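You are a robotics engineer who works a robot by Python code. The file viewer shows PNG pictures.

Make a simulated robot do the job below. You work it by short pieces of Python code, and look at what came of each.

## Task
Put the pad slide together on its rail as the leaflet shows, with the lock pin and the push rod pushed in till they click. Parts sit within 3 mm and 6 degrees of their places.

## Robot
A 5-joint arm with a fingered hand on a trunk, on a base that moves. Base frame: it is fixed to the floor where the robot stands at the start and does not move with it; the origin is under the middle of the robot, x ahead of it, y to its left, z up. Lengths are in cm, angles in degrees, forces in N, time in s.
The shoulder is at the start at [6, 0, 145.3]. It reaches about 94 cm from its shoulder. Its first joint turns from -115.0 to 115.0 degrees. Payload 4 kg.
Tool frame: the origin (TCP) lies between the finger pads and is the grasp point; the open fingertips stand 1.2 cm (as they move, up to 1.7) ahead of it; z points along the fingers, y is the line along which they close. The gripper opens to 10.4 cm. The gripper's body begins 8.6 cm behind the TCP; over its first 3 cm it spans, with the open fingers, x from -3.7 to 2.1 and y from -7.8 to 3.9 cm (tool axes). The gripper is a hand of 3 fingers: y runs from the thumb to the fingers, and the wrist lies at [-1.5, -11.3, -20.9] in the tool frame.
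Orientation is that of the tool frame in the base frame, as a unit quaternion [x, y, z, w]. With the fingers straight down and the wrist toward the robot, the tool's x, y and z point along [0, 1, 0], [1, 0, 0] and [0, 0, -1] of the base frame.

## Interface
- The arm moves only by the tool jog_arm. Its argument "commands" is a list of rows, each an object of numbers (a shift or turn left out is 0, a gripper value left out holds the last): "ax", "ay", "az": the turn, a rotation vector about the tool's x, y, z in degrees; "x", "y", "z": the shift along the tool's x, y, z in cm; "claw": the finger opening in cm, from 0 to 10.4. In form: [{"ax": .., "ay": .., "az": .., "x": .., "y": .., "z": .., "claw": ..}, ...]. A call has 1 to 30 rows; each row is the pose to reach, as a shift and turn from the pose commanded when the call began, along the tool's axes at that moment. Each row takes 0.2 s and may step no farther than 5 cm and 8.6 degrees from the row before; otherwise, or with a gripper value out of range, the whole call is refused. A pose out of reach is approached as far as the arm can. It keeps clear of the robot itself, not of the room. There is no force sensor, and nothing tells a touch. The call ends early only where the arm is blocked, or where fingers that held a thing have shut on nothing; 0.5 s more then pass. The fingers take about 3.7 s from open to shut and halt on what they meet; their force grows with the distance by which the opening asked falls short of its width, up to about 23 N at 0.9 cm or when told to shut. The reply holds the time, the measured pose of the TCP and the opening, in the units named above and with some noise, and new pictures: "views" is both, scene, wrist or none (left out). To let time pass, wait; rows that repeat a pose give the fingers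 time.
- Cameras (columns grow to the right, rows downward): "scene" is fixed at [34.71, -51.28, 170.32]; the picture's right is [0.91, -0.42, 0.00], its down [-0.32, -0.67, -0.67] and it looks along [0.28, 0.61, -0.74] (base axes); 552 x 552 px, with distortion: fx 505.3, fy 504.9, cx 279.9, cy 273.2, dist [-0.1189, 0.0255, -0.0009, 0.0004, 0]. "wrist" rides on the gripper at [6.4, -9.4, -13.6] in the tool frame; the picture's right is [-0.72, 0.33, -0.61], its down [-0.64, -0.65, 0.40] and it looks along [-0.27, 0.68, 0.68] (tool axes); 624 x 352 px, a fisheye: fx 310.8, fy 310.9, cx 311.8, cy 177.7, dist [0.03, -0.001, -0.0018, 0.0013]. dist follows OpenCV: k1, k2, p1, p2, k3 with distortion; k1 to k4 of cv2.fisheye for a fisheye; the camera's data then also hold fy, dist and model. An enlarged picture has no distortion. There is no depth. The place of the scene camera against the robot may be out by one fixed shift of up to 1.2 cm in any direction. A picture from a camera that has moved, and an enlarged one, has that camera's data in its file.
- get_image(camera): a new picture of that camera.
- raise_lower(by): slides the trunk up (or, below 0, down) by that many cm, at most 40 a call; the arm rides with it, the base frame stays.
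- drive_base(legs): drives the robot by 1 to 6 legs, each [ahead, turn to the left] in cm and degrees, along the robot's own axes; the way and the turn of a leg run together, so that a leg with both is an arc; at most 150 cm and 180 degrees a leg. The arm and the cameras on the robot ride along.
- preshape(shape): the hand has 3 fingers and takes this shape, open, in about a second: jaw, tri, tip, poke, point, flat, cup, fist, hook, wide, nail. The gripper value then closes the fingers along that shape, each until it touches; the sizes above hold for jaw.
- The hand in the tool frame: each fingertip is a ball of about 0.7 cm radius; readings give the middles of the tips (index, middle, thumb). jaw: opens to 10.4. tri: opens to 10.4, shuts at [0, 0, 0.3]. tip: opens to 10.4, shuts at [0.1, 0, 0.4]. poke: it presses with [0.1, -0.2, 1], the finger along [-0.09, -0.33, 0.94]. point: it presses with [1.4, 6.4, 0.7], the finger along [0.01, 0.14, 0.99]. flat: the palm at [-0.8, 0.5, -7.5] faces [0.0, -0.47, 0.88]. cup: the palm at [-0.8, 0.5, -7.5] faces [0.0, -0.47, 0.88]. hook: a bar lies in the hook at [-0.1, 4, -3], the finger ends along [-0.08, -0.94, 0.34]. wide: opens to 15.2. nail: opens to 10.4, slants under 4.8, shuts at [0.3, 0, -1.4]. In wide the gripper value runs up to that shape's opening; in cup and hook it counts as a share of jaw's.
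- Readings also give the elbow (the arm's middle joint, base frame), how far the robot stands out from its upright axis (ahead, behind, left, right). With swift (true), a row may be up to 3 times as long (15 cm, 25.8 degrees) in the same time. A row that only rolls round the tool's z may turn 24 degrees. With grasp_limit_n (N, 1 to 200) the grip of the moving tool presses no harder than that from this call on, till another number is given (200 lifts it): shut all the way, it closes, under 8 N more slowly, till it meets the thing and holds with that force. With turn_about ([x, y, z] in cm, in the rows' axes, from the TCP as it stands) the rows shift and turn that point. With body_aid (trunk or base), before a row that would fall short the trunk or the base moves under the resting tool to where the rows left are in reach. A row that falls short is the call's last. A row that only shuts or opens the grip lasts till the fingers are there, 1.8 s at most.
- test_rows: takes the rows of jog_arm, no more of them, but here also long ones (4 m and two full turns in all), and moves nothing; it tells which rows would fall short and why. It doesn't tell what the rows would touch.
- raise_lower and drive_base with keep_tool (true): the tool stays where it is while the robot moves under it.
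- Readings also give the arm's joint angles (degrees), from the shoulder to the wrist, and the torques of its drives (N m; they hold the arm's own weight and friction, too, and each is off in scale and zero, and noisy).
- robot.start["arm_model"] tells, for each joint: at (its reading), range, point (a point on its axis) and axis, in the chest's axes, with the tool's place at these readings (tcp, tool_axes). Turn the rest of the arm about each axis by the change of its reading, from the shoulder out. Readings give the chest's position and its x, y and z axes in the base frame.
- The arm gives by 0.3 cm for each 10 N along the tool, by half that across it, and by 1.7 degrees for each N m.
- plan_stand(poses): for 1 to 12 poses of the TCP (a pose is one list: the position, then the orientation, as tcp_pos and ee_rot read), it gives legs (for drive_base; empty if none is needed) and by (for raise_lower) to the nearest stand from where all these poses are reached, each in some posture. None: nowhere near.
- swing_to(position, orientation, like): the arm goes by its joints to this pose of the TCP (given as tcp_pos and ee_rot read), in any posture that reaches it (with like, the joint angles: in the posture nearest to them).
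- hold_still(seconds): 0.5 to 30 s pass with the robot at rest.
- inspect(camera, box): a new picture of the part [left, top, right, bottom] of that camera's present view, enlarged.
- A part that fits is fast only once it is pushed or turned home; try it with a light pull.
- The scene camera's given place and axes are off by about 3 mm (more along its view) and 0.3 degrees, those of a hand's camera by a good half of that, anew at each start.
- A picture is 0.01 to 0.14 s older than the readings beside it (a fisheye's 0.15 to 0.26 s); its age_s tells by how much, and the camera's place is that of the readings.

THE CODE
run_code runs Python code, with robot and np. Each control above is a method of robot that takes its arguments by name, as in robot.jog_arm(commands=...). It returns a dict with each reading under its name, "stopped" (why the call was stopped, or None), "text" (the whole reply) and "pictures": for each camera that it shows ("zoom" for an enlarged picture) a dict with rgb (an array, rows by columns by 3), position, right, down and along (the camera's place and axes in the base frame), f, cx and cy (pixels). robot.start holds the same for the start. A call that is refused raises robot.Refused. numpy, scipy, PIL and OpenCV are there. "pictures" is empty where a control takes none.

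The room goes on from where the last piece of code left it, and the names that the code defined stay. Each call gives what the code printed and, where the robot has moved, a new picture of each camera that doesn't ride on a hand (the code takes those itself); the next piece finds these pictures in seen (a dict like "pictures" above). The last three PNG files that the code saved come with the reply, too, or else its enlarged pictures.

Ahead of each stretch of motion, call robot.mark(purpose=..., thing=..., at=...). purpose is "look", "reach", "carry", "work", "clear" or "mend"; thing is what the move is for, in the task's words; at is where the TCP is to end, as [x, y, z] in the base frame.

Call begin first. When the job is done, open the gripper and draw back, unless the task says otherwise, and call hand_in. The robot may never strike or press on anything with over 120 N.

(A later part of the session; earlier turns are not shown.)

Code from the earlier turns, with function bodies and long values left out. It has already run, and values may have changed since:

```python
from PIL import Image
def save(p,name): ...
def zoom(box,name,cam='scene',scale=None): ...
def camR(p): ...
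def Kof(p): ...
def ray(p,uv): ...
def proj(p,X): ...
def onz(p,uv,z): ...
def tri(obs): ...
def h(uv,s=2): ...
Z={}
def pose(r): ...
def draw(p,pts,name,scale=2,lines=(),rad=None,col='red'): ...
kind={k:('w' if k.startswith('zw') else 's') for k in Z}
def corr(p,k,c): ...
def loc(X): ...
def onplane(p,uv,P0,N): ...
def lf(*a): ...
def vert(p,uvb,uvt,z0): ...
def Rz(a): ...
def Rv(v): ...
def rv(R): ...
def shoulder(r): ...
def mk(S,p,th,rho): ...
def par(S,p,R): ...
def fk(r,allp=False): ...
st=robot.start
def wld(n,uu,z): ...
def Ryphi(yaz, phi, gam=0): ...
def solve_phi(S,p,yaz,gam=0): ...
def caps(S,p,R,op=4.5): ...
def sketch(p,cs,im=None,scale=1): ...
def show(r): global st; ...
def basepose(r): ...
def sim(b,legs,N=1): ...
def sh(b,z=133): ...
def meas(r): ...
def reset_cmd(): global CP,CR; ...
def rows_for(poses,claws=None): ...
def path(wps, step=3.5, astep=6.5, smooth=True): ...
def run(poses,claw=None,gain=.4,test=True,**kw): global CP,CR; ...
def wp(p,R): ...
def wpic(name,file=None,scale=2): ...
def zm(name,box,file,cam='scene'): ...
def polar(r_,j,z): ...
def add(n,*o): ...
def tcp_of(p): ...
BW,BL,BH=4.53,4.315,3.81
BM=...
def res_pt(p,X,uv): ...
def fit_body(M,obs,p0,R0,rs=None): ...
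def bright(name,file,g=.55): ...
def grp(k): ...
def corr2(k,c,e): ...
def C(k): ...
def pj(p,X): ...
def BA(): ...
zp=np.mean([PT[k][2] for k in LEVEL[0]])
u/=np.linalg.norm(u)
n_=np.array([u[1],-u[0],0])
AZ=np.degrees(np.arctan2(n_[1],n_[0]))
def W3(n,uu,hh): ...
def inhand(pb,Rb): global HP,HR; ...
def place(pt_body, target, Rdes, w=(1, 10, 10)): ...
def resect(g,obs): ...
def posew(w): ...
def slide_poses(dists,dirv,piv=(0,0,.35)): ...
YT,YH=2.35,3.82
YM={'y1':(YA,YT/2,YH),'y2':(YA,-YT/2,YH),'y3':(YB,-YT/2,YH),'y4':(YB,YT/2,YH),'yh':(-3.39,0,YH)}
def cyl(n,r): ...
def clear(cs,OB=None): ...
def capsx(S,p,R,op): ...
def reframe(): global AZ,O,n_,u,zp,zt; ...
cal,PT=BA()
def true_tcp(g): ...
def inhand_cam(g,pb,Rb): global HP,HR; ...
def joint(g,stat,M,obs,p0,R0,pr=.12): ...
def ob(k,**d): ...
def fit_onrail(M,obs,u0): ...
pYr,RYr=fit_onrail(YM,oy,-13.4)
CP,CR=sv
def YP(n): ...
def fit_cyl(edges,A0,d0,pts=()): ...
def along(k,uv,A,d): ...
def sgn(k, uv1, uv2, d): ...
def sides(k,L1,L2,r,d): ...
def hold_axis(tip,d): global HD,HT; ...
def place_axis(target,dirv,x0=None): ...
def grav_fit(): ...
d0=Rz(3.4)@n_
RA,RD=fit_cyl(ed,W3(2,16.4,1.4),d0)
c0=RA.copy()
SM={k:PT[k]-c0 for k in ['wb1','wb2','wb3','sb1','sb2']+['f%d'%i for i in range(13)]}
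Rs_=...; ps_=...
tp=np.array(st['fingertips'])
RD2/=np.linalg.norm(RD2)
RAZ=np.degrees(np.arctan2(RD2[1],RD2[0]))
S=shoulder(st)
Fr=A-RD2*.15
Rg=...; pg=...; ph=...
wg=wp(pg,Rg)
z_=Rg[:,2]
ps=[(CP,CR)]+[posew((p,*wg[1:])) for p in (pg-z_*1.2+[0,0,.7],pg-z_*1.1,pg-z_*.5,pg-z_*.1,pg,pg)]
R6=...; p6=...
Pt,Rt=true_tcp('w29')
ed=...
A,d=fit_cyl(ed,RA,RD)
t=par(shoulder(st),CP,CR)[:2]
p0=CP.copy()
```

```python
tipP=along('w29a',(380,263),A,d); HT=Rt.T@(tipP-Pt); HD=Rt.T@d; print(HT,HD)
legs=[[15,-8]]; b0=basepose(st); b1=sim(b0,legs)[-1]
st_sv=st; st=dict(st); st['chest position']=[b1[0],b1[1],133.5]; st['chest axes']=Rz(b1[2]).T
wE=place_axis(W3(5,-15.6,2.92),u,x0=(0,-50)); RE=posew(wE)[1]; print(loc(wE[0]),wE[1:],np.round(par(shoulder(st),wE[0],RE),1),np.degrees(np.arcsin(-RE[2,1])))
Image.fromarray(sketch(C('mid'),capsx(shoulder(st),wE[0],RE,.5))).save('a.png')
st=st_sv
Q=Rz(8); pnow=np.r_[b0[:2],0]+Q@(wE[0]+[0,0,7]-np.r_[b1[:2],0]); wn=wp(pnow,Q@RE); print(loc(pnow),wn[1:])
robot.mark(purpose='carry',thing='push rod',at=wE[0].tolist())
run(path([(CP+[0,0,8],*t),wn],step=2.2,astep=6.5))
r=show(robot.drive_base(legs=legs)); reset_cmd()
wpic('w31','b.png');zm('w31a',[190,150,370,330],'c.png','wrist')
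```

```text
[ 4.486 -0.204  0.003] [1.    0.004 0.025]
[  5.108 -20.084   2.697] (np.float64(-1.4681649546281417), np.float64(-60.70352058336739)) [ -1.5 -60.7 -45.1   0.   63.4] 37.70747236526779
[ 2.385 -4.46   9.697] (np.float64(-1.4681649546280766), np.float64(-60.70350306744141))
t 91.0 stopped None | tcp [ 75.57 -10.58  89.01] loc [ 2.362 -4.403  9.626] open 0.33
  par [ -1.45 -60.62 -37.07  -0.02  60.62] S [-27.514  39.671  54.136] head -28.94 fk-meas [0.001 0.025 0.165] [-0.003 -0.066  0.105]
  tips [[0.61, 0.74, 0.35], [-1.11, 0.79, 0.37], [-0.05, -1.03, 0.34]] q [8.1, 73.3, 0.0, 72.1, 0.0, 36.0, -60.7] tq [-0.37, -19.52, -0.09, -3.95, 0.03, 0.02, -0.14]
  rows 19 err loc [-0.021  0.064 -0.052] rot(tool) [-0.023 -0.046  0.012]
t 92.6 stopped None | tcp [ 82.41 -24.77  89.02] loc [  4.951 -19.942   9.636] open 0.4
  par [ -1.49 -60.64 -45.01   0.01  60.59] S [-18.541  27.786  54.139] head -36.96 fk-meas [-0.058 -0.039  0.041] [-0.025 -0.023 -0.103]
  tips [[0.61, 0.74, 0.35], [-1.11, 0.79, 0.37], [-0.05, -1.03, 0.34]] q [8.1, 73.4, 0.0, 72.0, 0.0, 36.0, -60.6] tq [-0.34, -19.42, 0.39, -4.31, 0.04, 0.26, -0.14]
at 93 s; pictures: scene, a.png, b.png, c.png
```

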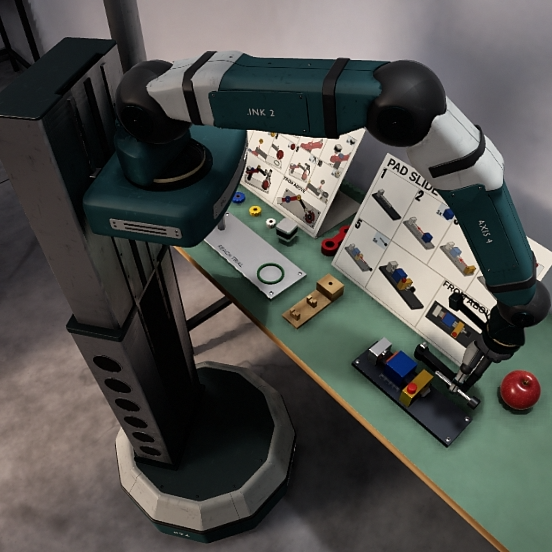

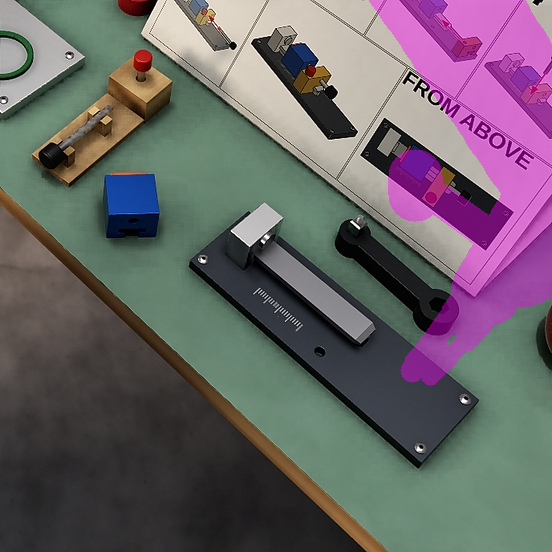

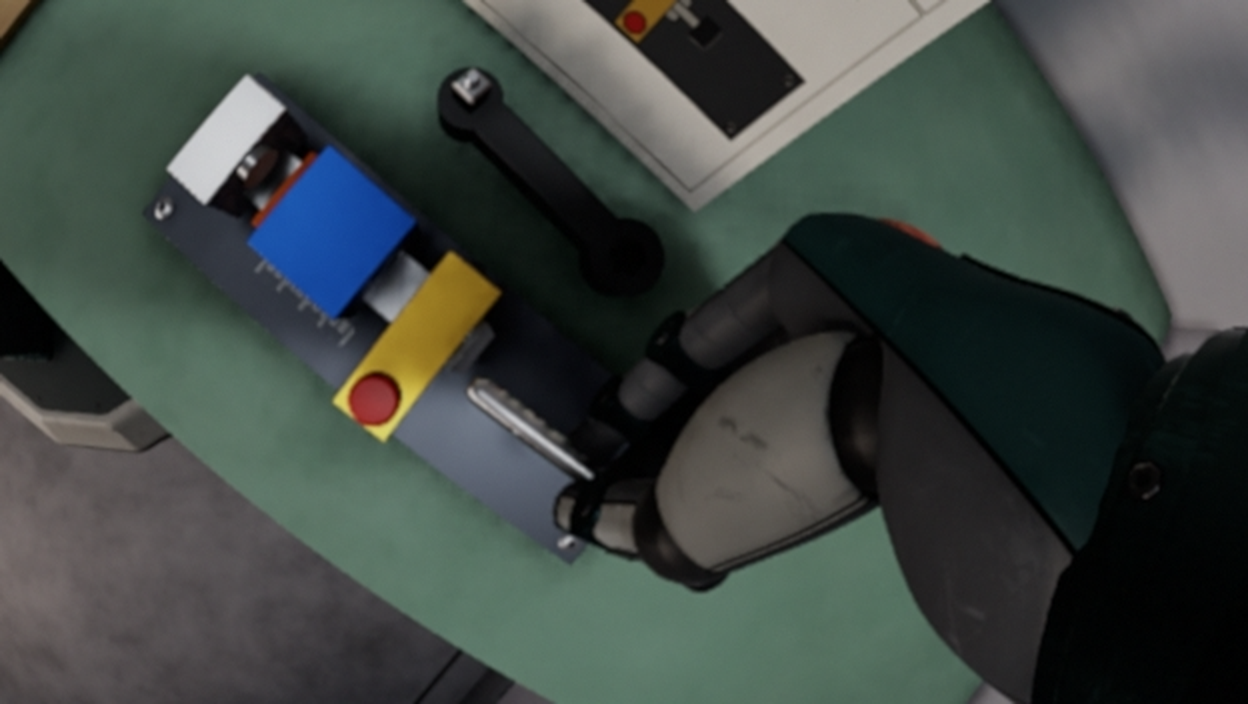

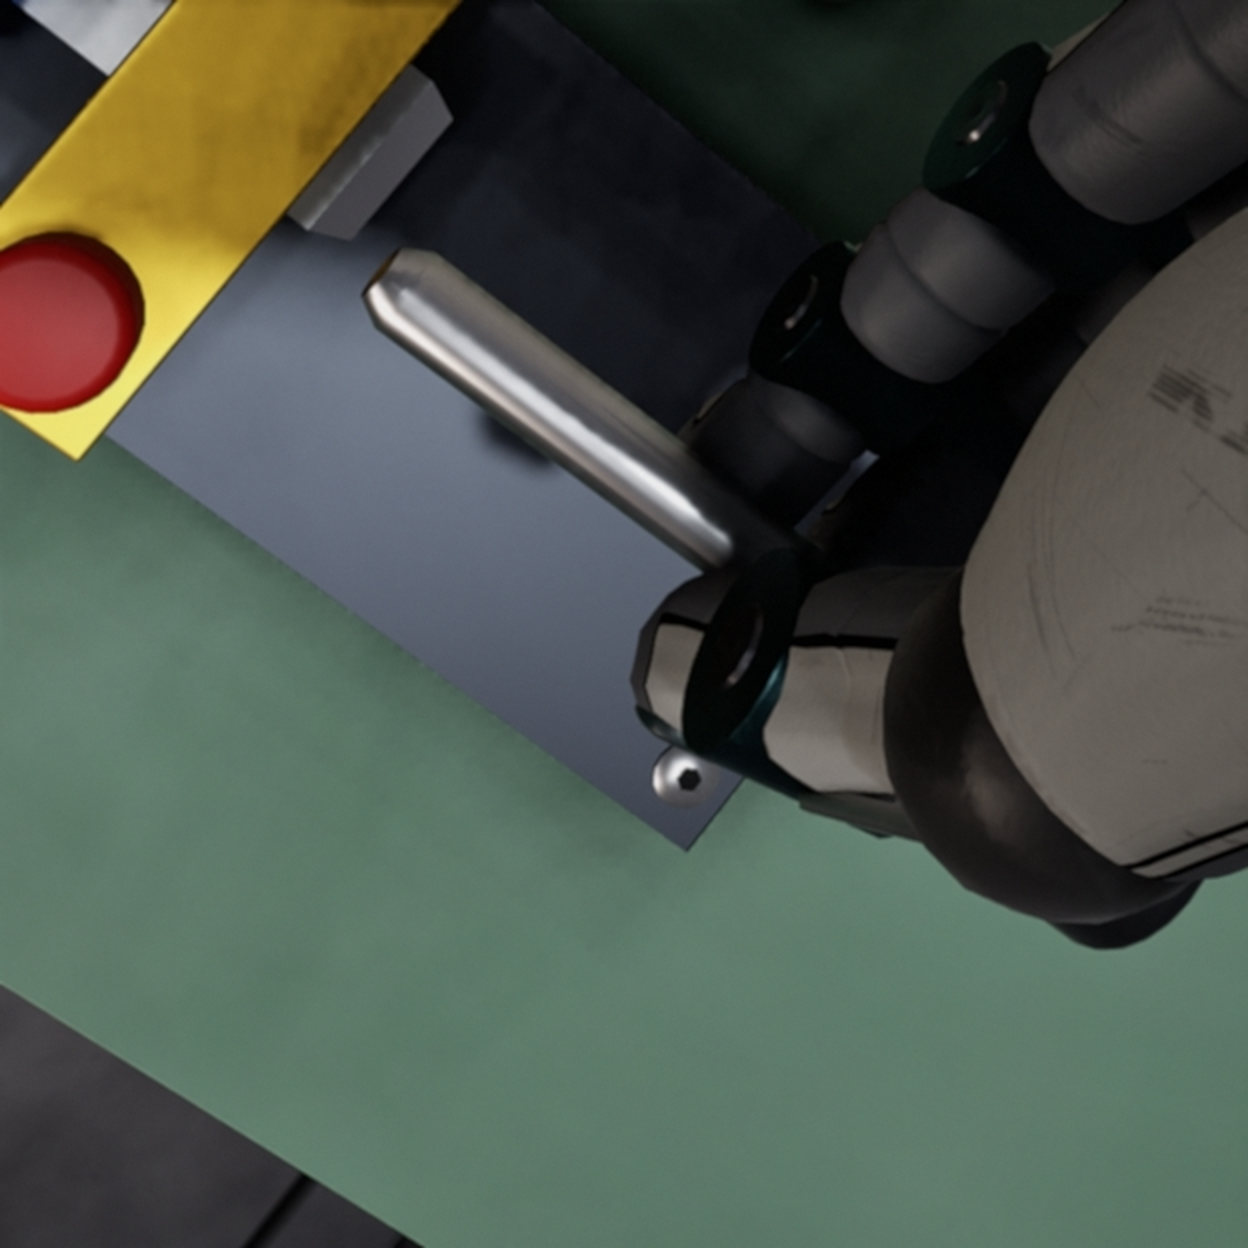

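```python
zm('hand31',[420,355,485,420],'a.png');zm('w31b',[110,60,280,230],'b.png','wrist');zm('y31',[385,355,440,410],'c.png');bright('y31','c.png',.6)
```

```text
at 93 s; pictures: a.png, b.png, c.png
```

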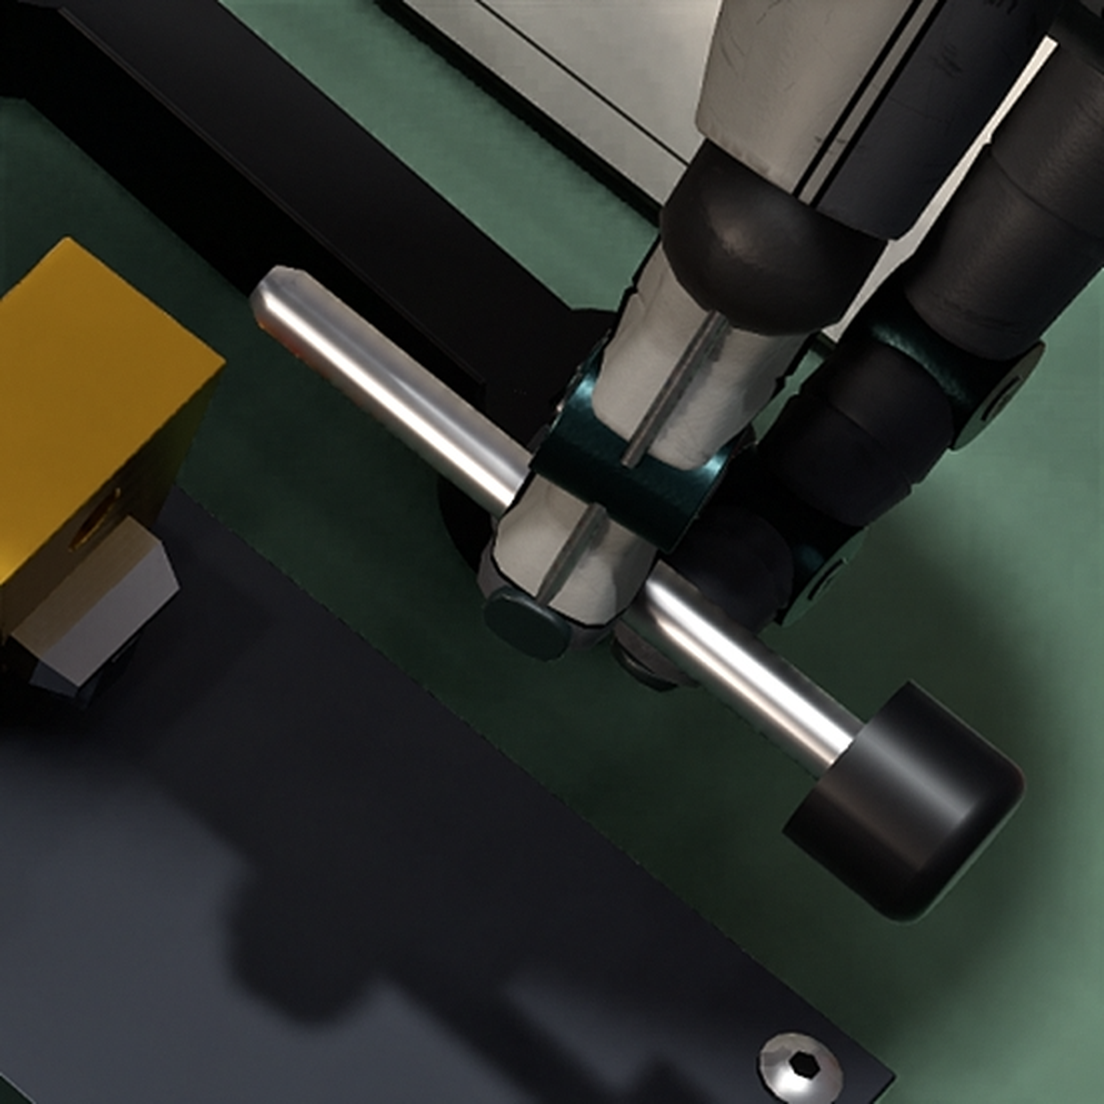

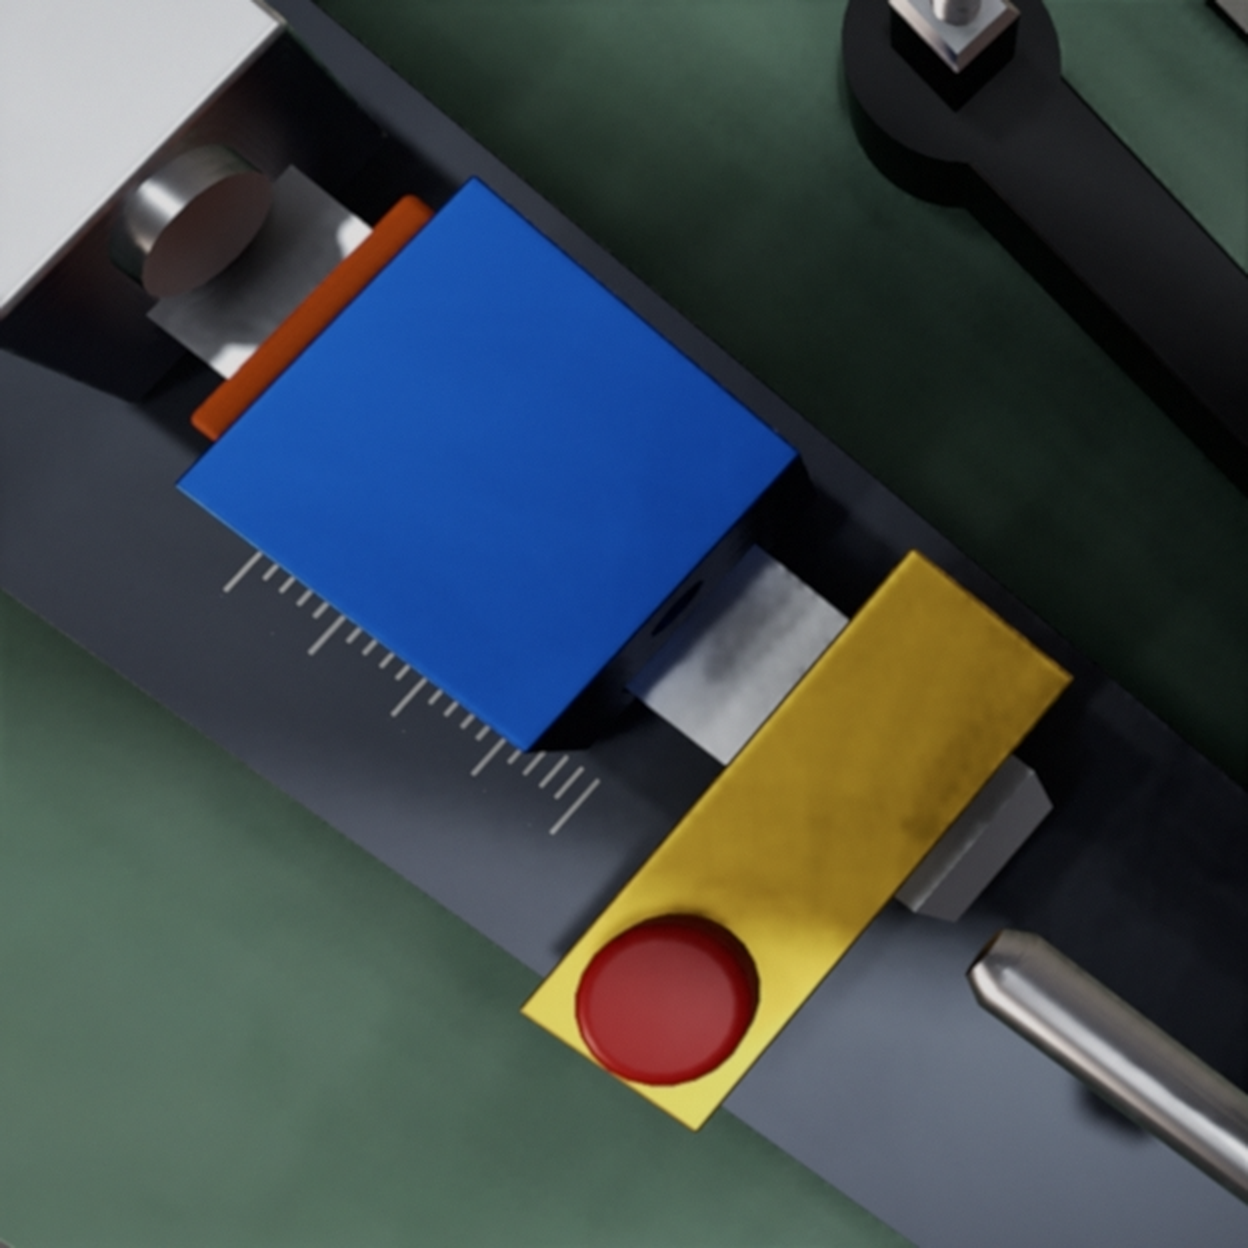

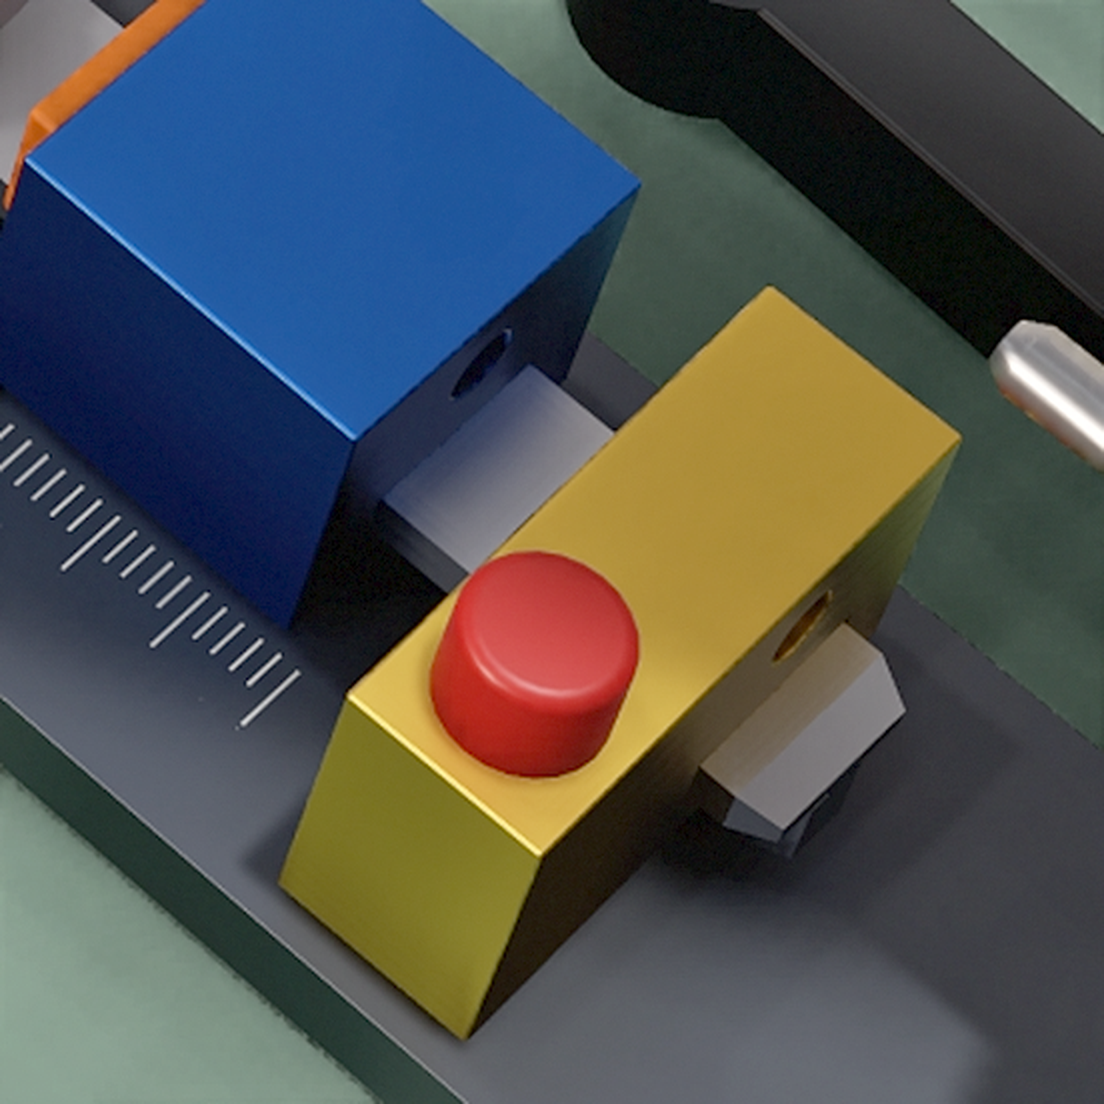

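```python
PT['scr4']=onz(C('railB'),h((733,942)),PT['scr1'][2]); PT['pl4']=onz(C('railB'),h((734,1030)),zp)
pYr,RYr=joint('w31',ob('w31a',scr4=(690,779),pl4=(687,852))+ob('w31b',sc0o=(225,591),sc4o=(552,834),sc4i=(598,780),post3=(288,24)),YM,ob('w31b',y1=(520,1012),y2=(695,1132),y3=(1074,678),y4=(913,549))+ob('y31',y1=(347,693),y2=(541,857),y3=(963,438),y4=(769,285),y1b=(278,884),y2b=(466,1041)),pYr,RYr)
print(loc(pYr),rv(Rz(-AZ)@RYr))
BORE=pYr+RYr@[0,-YT/2,2.72]; print(loc(BORE),(proj(C('y31'),BORE)+.5)*2-.5, loc(onplane(C('y31'),h((803,626)),BORE,n_)))
pBl,RBl,e=fit_body(BM,[(C(k),n,uv) for k,n,uv in ob('w31b',b1=(526,752),b2=(798,455),b3=(474,176),b4=(175,487))+ob('y31',b1=(355,442),b2=(642,184),b4=(27,158),b1b=(289,631))],W3(5,-8.4,.17),Rz(AZ)); print(loc(pBl),rv(Rz(-AZ)@RBl),e)
BORE2=pBl+RBl@[0,-BL/2,2.71]; print(loc(BORE2),loc(onplane(C('y31'),h((483,363)),BORE2,n_)))
ed=sides('hand31',[(303,270),(531,454),(863,725)],[(262,327),(497,517),(821,779)],.385,u)+sides('w31a',[(380,332),(702,573)],[(434,253),(678,436)],.385,u)+[('hand31',(847,756),0)]
A,d=fit_cyl(ed,W3(5,-18,9.8),u); tipP=along('w31a',(380,270),A,d); print(loc(tipP),loc(along('hand31',(263,283),A,d)),np.degrees(Rz(-AZ)@d))
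hold_axis(tipP,d)
w_=place_axis(BORE-.55*u,u); print(w_)
robot.mark(purpose='carry',thing='push rod',at=w_[0].tolist())
ps=path([(w_[0]+[0,0,3]-.3*u,*w_[1:]),(w_[0]+[0,0,.25],*w_[1:])],step=1.6)
run(ps+[posew(w_)]*2,gain=0)
wpic('w32');zm('w32a',[170,120,350,300],'c.png','wrist');zm('hand32',[405,365,470,430],'a.png');bright('hand32','a.png',.7)
```

```text
e [-0.263  0.127  0.062 -0.054  0.006  0.004] res [-0.02 -0.01  0.   -0.02 -0.02  0.01 -0.01  0.02 -0.02  0.01  0.04 -0.   -0.    0.02 -0.02 -0.    0.04 -0.02  0.02 -0.01 -0.01 -0.01 -0.    0.02
  0.01 -0.   -0.01 -0.02 -0.02  0.02 -0.    0.01]
[  5.    -13.352   0.15 ] [-0.057 -0.118  0.814]
[  5.011 -14.524   2.871] [[800.574 629.869]] [  5.011 -14.531   2.957]
[ 5.03  -8.323  0.155] [ 0.251 -0.34  -0.55 ] 0.01691351279491708
[  4.993 -10.492   2.855] [  4.993 -10.513   2.962]
cyl res [-0.002 -0.003  0.022  0.007 -0.005 -0.019  0.002  0.016  0.003 -0.022  0.001  0.004] rscale 1.0199589786809722
[  4.51  -15.185   9.995] [  4.513 -15.375   9.988] [-0.764 57.257  1.968]
(array([ 82.79 , -24.566,  82.049]), np.float64(0.7620946929303106), np.float64(-59.41959590605347))
t 94.7 stopped None | tcp [ 82.97 -24.51  82.06] loc [  5.561 -19.849   2.676] open 0.39
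  par [  0.93 -59.39 -44.57  -0.07  62.68] S [-18.481  27.956  54.055] head -36.97 fk-meas [-0.052  0.072  0.072] [ 0.079 -0.036 -0.105]
  tips [[0.61, 0.74, 0.35], [-1.11, 0.79, 0.37], [-0.05, -1.03, 0.34]] q [7.6, 83.1, 0.0, 64.9, 0.0, 31.1, -59.3] tq [-0.46, -19.33, 0.06, -3.88, 0.05, 0.03, -0.18]
  rows 8 err loc [0.18  0.029 0.002] rot(tool) [-0.076 -0.08   0.106]
at 95 s; pictures: scene, c.png, a.png
```

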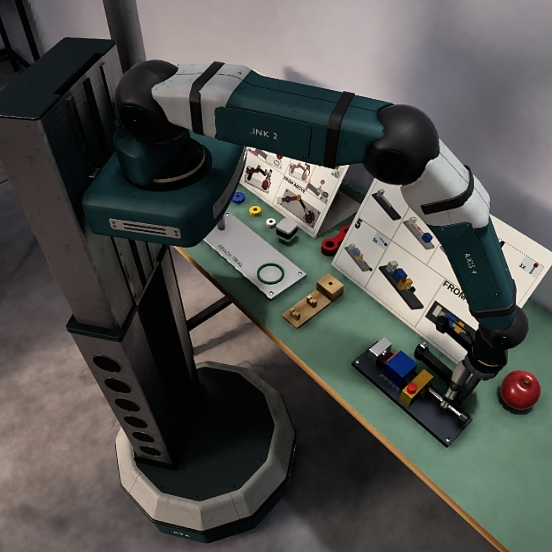

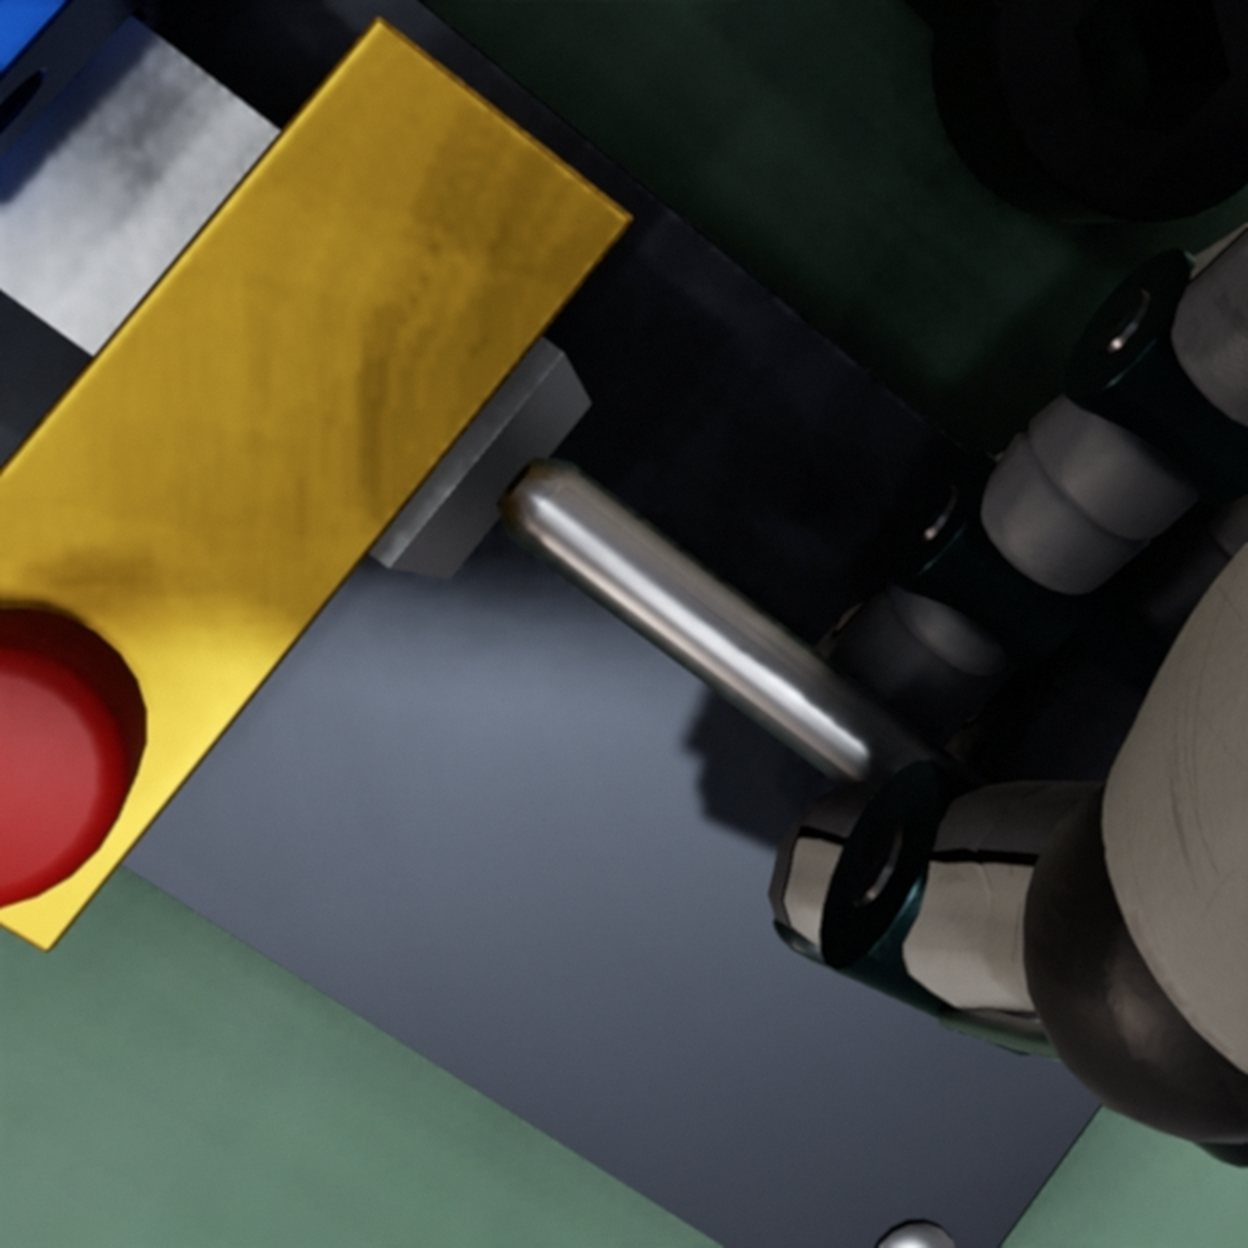

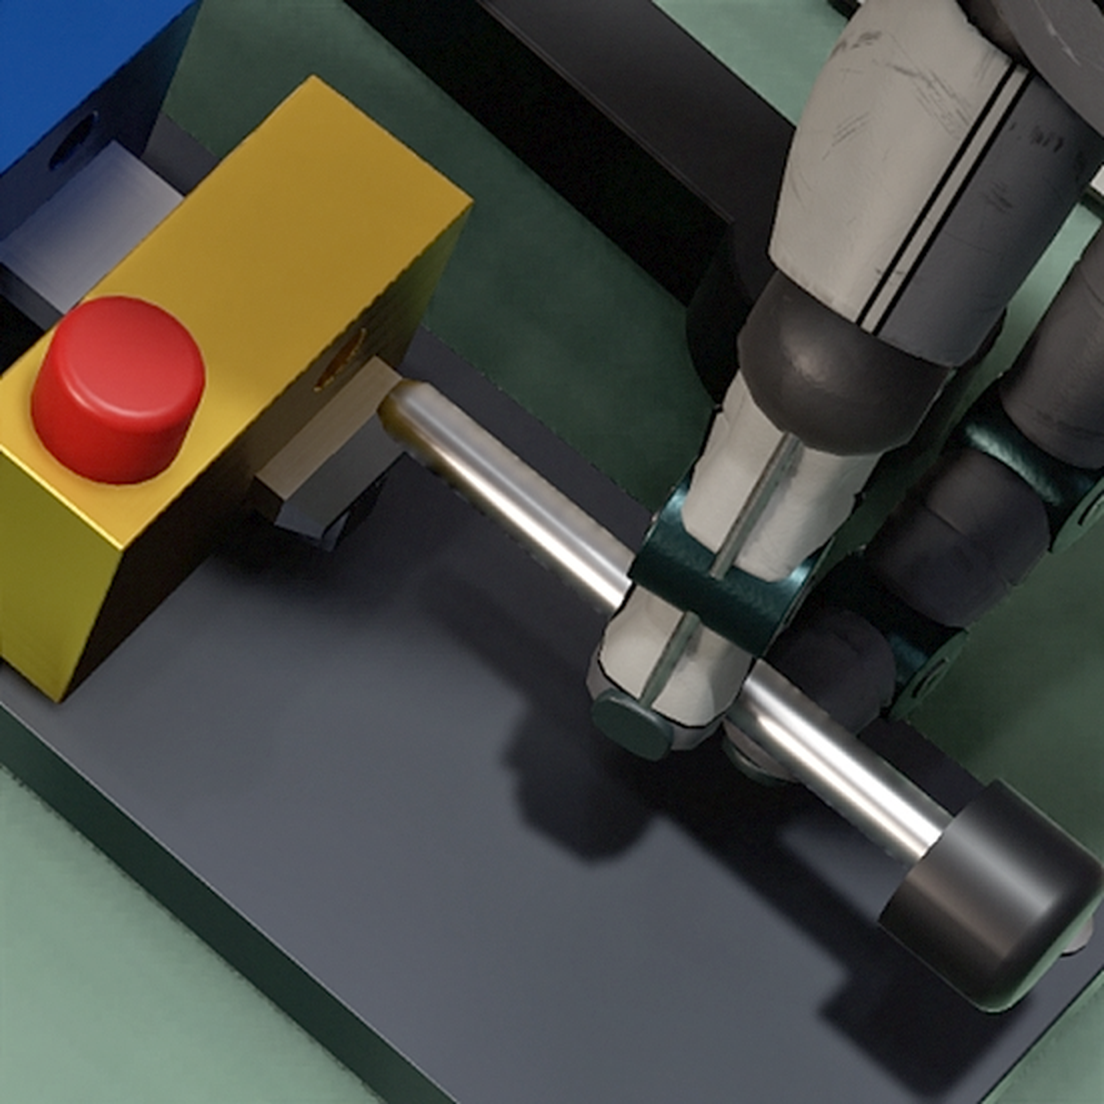

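```python
BORE=onplane(C('y31'),h((803,626)),BORE,n_)-[0,0,.015]
resect('w32',[('w32a',YP(n),uv) for n,uv in dict(y4=(378,15),y3=(635,216),y2=(48,952)).items()]+ob('w32a',rt2=(592,403),rt1=(447,578),re1=(387,569),re2=(562,352)))
ed=sides('hand32',[(430,384),(636,552),(954,818)],[(388,440),(611,620),(913,871)],.39,u)+sides('w32a',[(515,540),(835,783)],[(573,463),(816,650)],.39,u)+[('hand32',(938,851),0)]
A,d=fit_cyl(ed,W3(5,-18,2.9),u); tipW=along('w32a',(517,480),A,d); tipS=along('hand32',(391,396),A,d); print(loc(tipW),loc(tipS),np.degrees(Rz(-AZ)@d),loc(BORE))
HF=along('hand32',(938,851),A,d); print('head face',loc(HF))
Pt,Rt=true_tcp('w32'); print(loc(Pt),loc(CP),loc(Pt+np.array(st['fingertips'])@Rt.T))
```

```text
resect [-0.188 -0.001 -0.051  0.083 -0.098  0.075] 0.03402112151180787
cyl res [-0.007 -0.024  0.011  0.031 -0.017 -0.017 -0.009  0.002  0.009 -0.002  0.022  0.005] rscale 1.0231343174942087
[  5.122 -15.211   2.842] [  5.122 -15.223   2.842] [ 0.355 57.292 -0.503] [  5.011 -14.531   2.942]
head face [  5.074 -22.991   2.91 ]
[  5.217 -19.668   2.665] [  5.373 -19.853   2.665] [[  5.621 -19.077   1.938]
 [  5.604 -20.798   1.912]
 [  4.185 -19.687   3.003]]
at 95 s; pictures: none, as the robot has not moved
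```

```python
hold_axis((tipW+tipS)/2,d)
ws=[place_axis(BORE+s*u,u) for s in (-.4,-.15,.1,.4,.9,1.5,2.1,2.6,2.8)]
robot.mark(purpose='work',thing='push rod',at=ws[-1][0].tolist())
run([posew(w) for w in ws],gain=0)
wpic('w33');zm('w33a',[170,120,350,300],'c.png','wrist');zm('hand33',[395,355,465,425],'a.png');bright('hand33','a.png',.7)
```

```text
t 96.9 stopped None | tcp [ 81.87 -21.18  82.17] loc [  5.439 -16.344   2.786] open 0.39
  par [  0.33 -58.03 -42.86   0.03  60.09] S [-18.494  27.949  54.055] head -36.97 fk-meas [ 0.005  0.084 -0.025] [-0.055 -0.041 -0.045]
  tips [[0.61, 0.74, 0.35], [-1.11, 0.79, 0.37], [-0.05, -1.03, 0.34]] q [5.8, 79.8, 0.0, 73.7, 0.0, 26.1, -57.9] tq [-0.93, -18.76, 0.18, -2.59, 0.01, 0.19, -0.09]
  rows 9 err loc [0.157 0.043 0.025] rot(tool) [-0.099 -0.128  0.09 ]
at 97 s; pictures: scene, c.png, a.png
```

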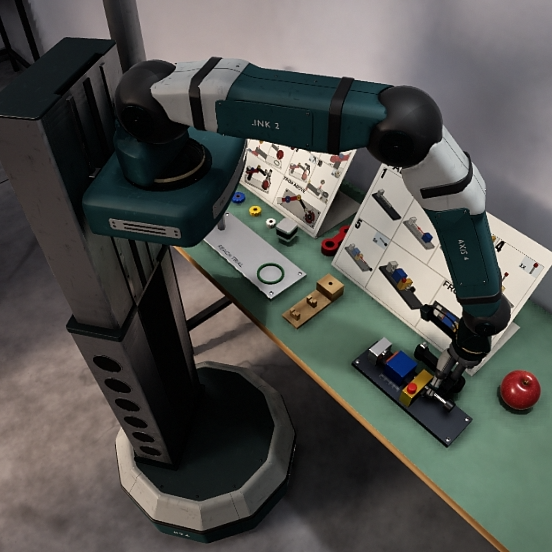

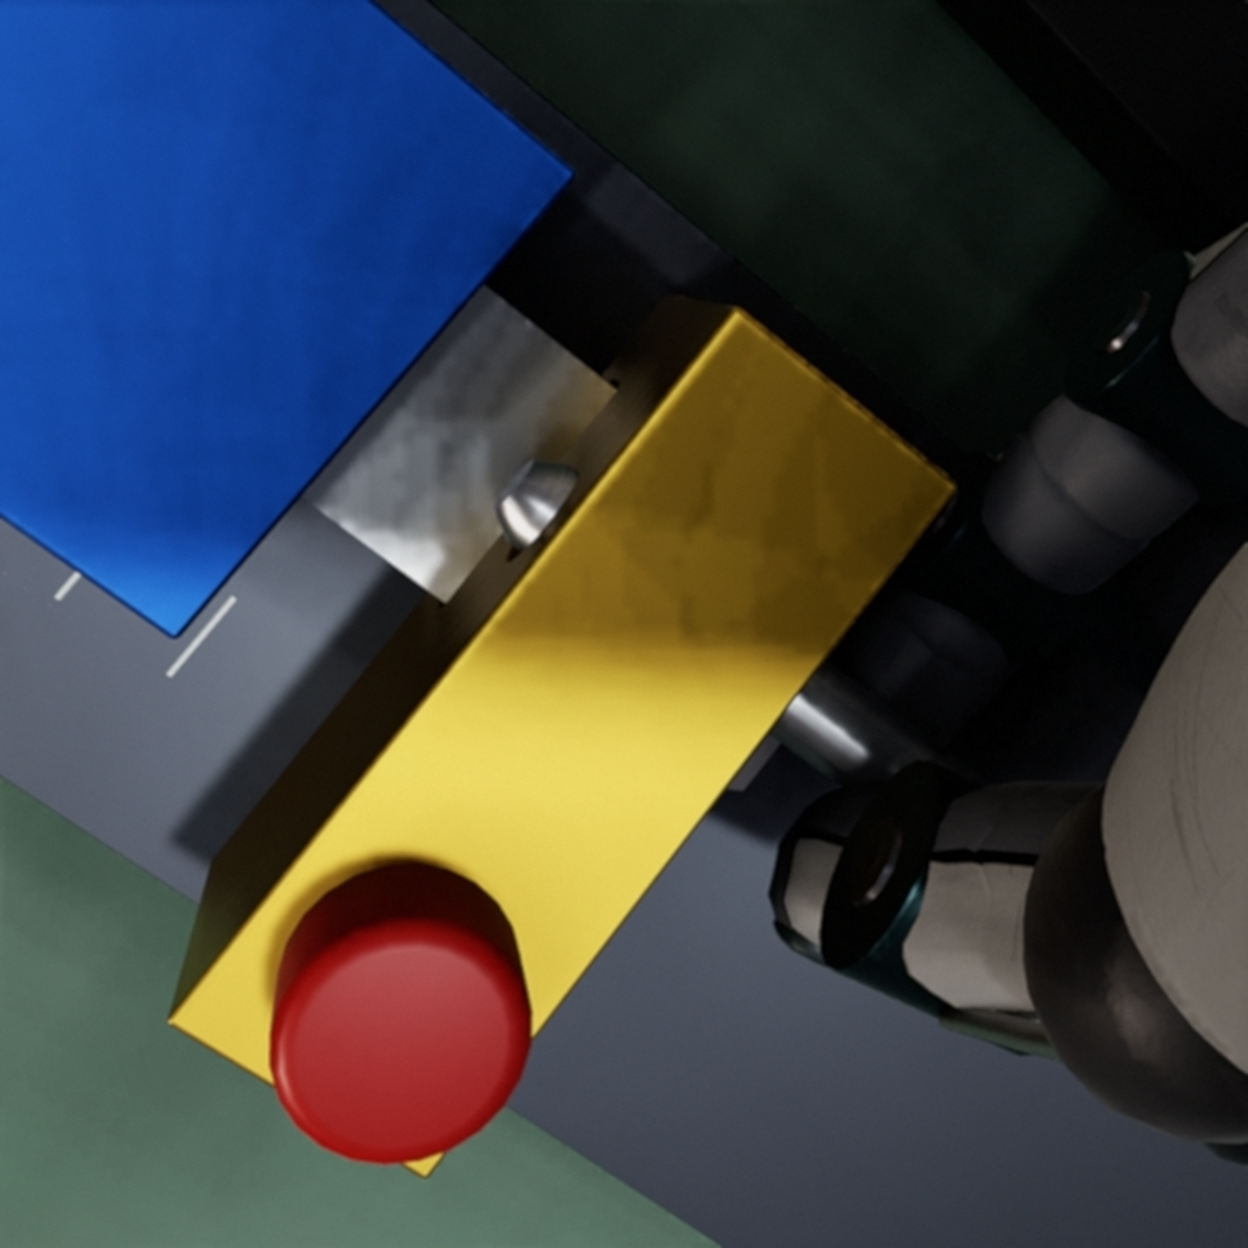

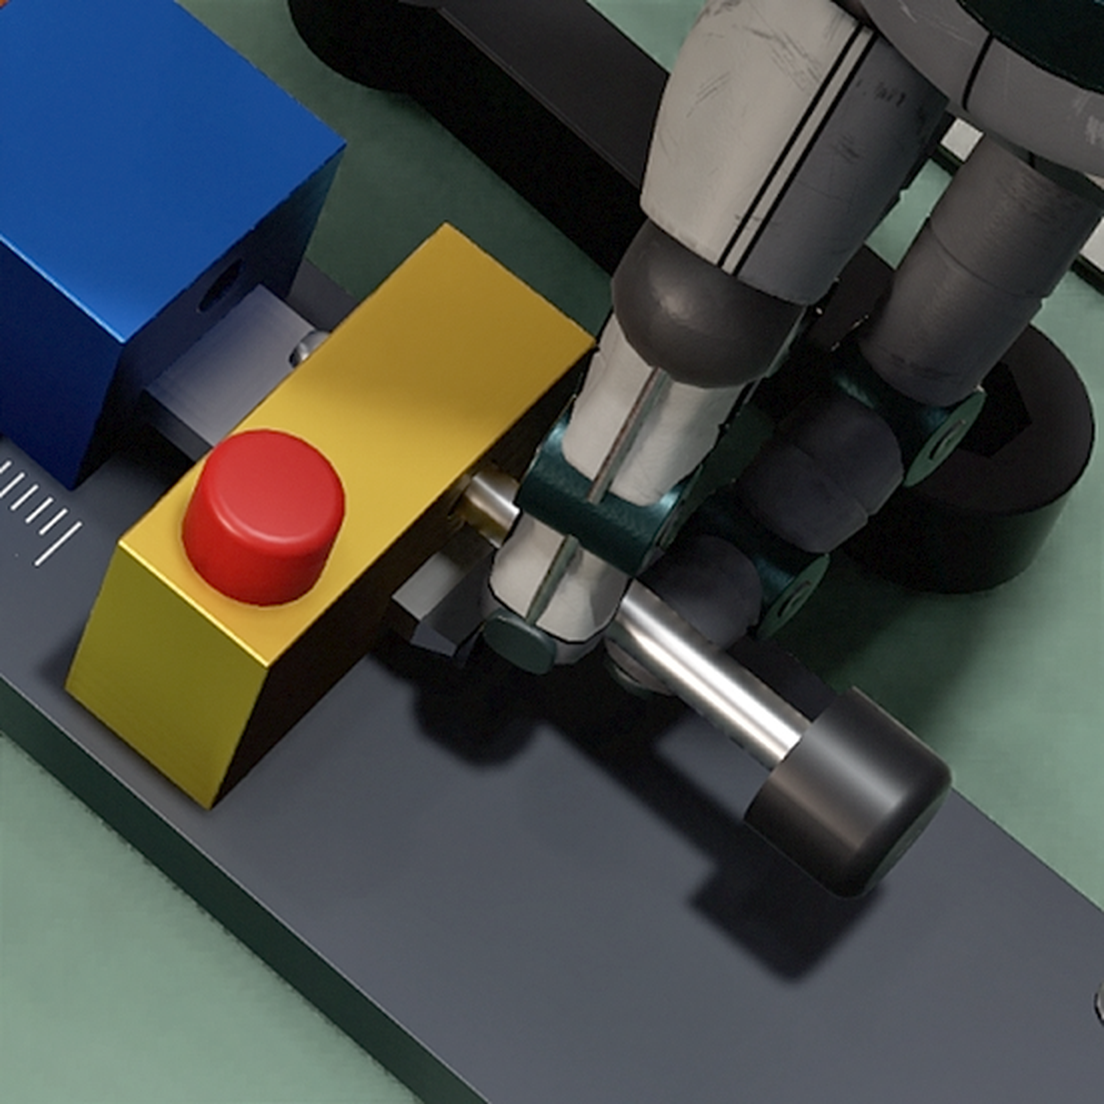

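```python
resect('w33',[('w33a',YP(n),uv) for n,uv in dict(y4=(736,307),y3=(958,487),y2=(427,1180),y1=(167,1021)).items()]+ob('w33a',sc4i=(234,598),sc4o=(168,675))+[('w33a',pBl+RBl@BM['b1'],(175,638)),('w33a',pBl+RBl@BM['b2'],(574,174))])
Pt,Rt=true_tcp('w33'); DD=CP-Pt; print(loc(Pt),loc(CP))
HF=along('hand33',(798,753),BORE,u); print('head face',loc(HF),'rear',loc(along('hand33',(910,843),BORE,u)),'tip',loc(along('w33a',(517,480),BORE,u)))
R0=CR.copy(); HD=CR.T@u; HT=np.array([0,-.15,.25])
def at(uu,dz=0,dy=0): return place_axis(wld(loc(BORE)[0],uu,BORE[2]+dz)+DD+dy*R0[:,1],u)
uH=loc(HF)[1]-.4-.62; print(uH)
t=par(shoulder(st),CP,CR)[:2]; p0=CP.copy()
def back(s,dy=0): return posew(place_axis(p0+R0@HT-s*u+dy*R0[:,1],u))
ps=[(CP,CR),back(.5,-.15),back(1.15,-.1),back(1.15,-.1),posew(at(uH+2.0,-.05)),posew(at(uH+.8,-.1)),posew(at(uH,-.1)),posew(at(uH,-.1))]
ps[3]=ps[2];ps[7]=ps[6]
robot.mark(purpose='reach',thing='push rod',at=ps[-1][0].tolist())
run(ps[:7],claw=[1.0,1.3,2,3.3,3.3,3.3,3.3],gain=0)
wpic('w34');zm('w34a',[200,150,380,330],'c.png','wrist');zm('hand34',[400,360,470,430],'a.png');bright('hand34','a.png',.7)
```

```text
resect [-0.154 -0.073 -0.006  0.033 -0.106 -0.015] 0.023934933961040857
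[  5.22  -16.251   2.769] [  5.29  -16.364   2.723]
head face [  5.011 -19.546   2.942] rear [  5.011 -21.2     2.942] tip [  5.011 -11.8     2.942]
-20.565952657135487
t 99.5 stopped None | tcp [ 83.09 -25.28  82.4 ] loc [  5.461 -20.622   3.016] open 3.25
  par [  0.24 -60.17 -45.01  -0.08  63.36] S [-18.481  27.956  54.055] head -36.97 fk-meas [0.024 0.064 0.028] [ 0.025 -0.109 -0.038]
  tips [[0.59, 2.26, 0.4], [-1.04, 2.4, 0.43], [0.01, -2.43, 0.29]] q [8.0, 83.9, 0.0, 62.2, 0.0, 33.6, -60.1] tq [-0.77, -19.11, 0.05, -4.2, 0.04, 0.18, -0.12]
  rows 7 err loc [0.122 0.078 0.089] rot(tool) [-0.045 -0.051  0.061]
at 100 s; pictures: scene, c.png, a.png
```

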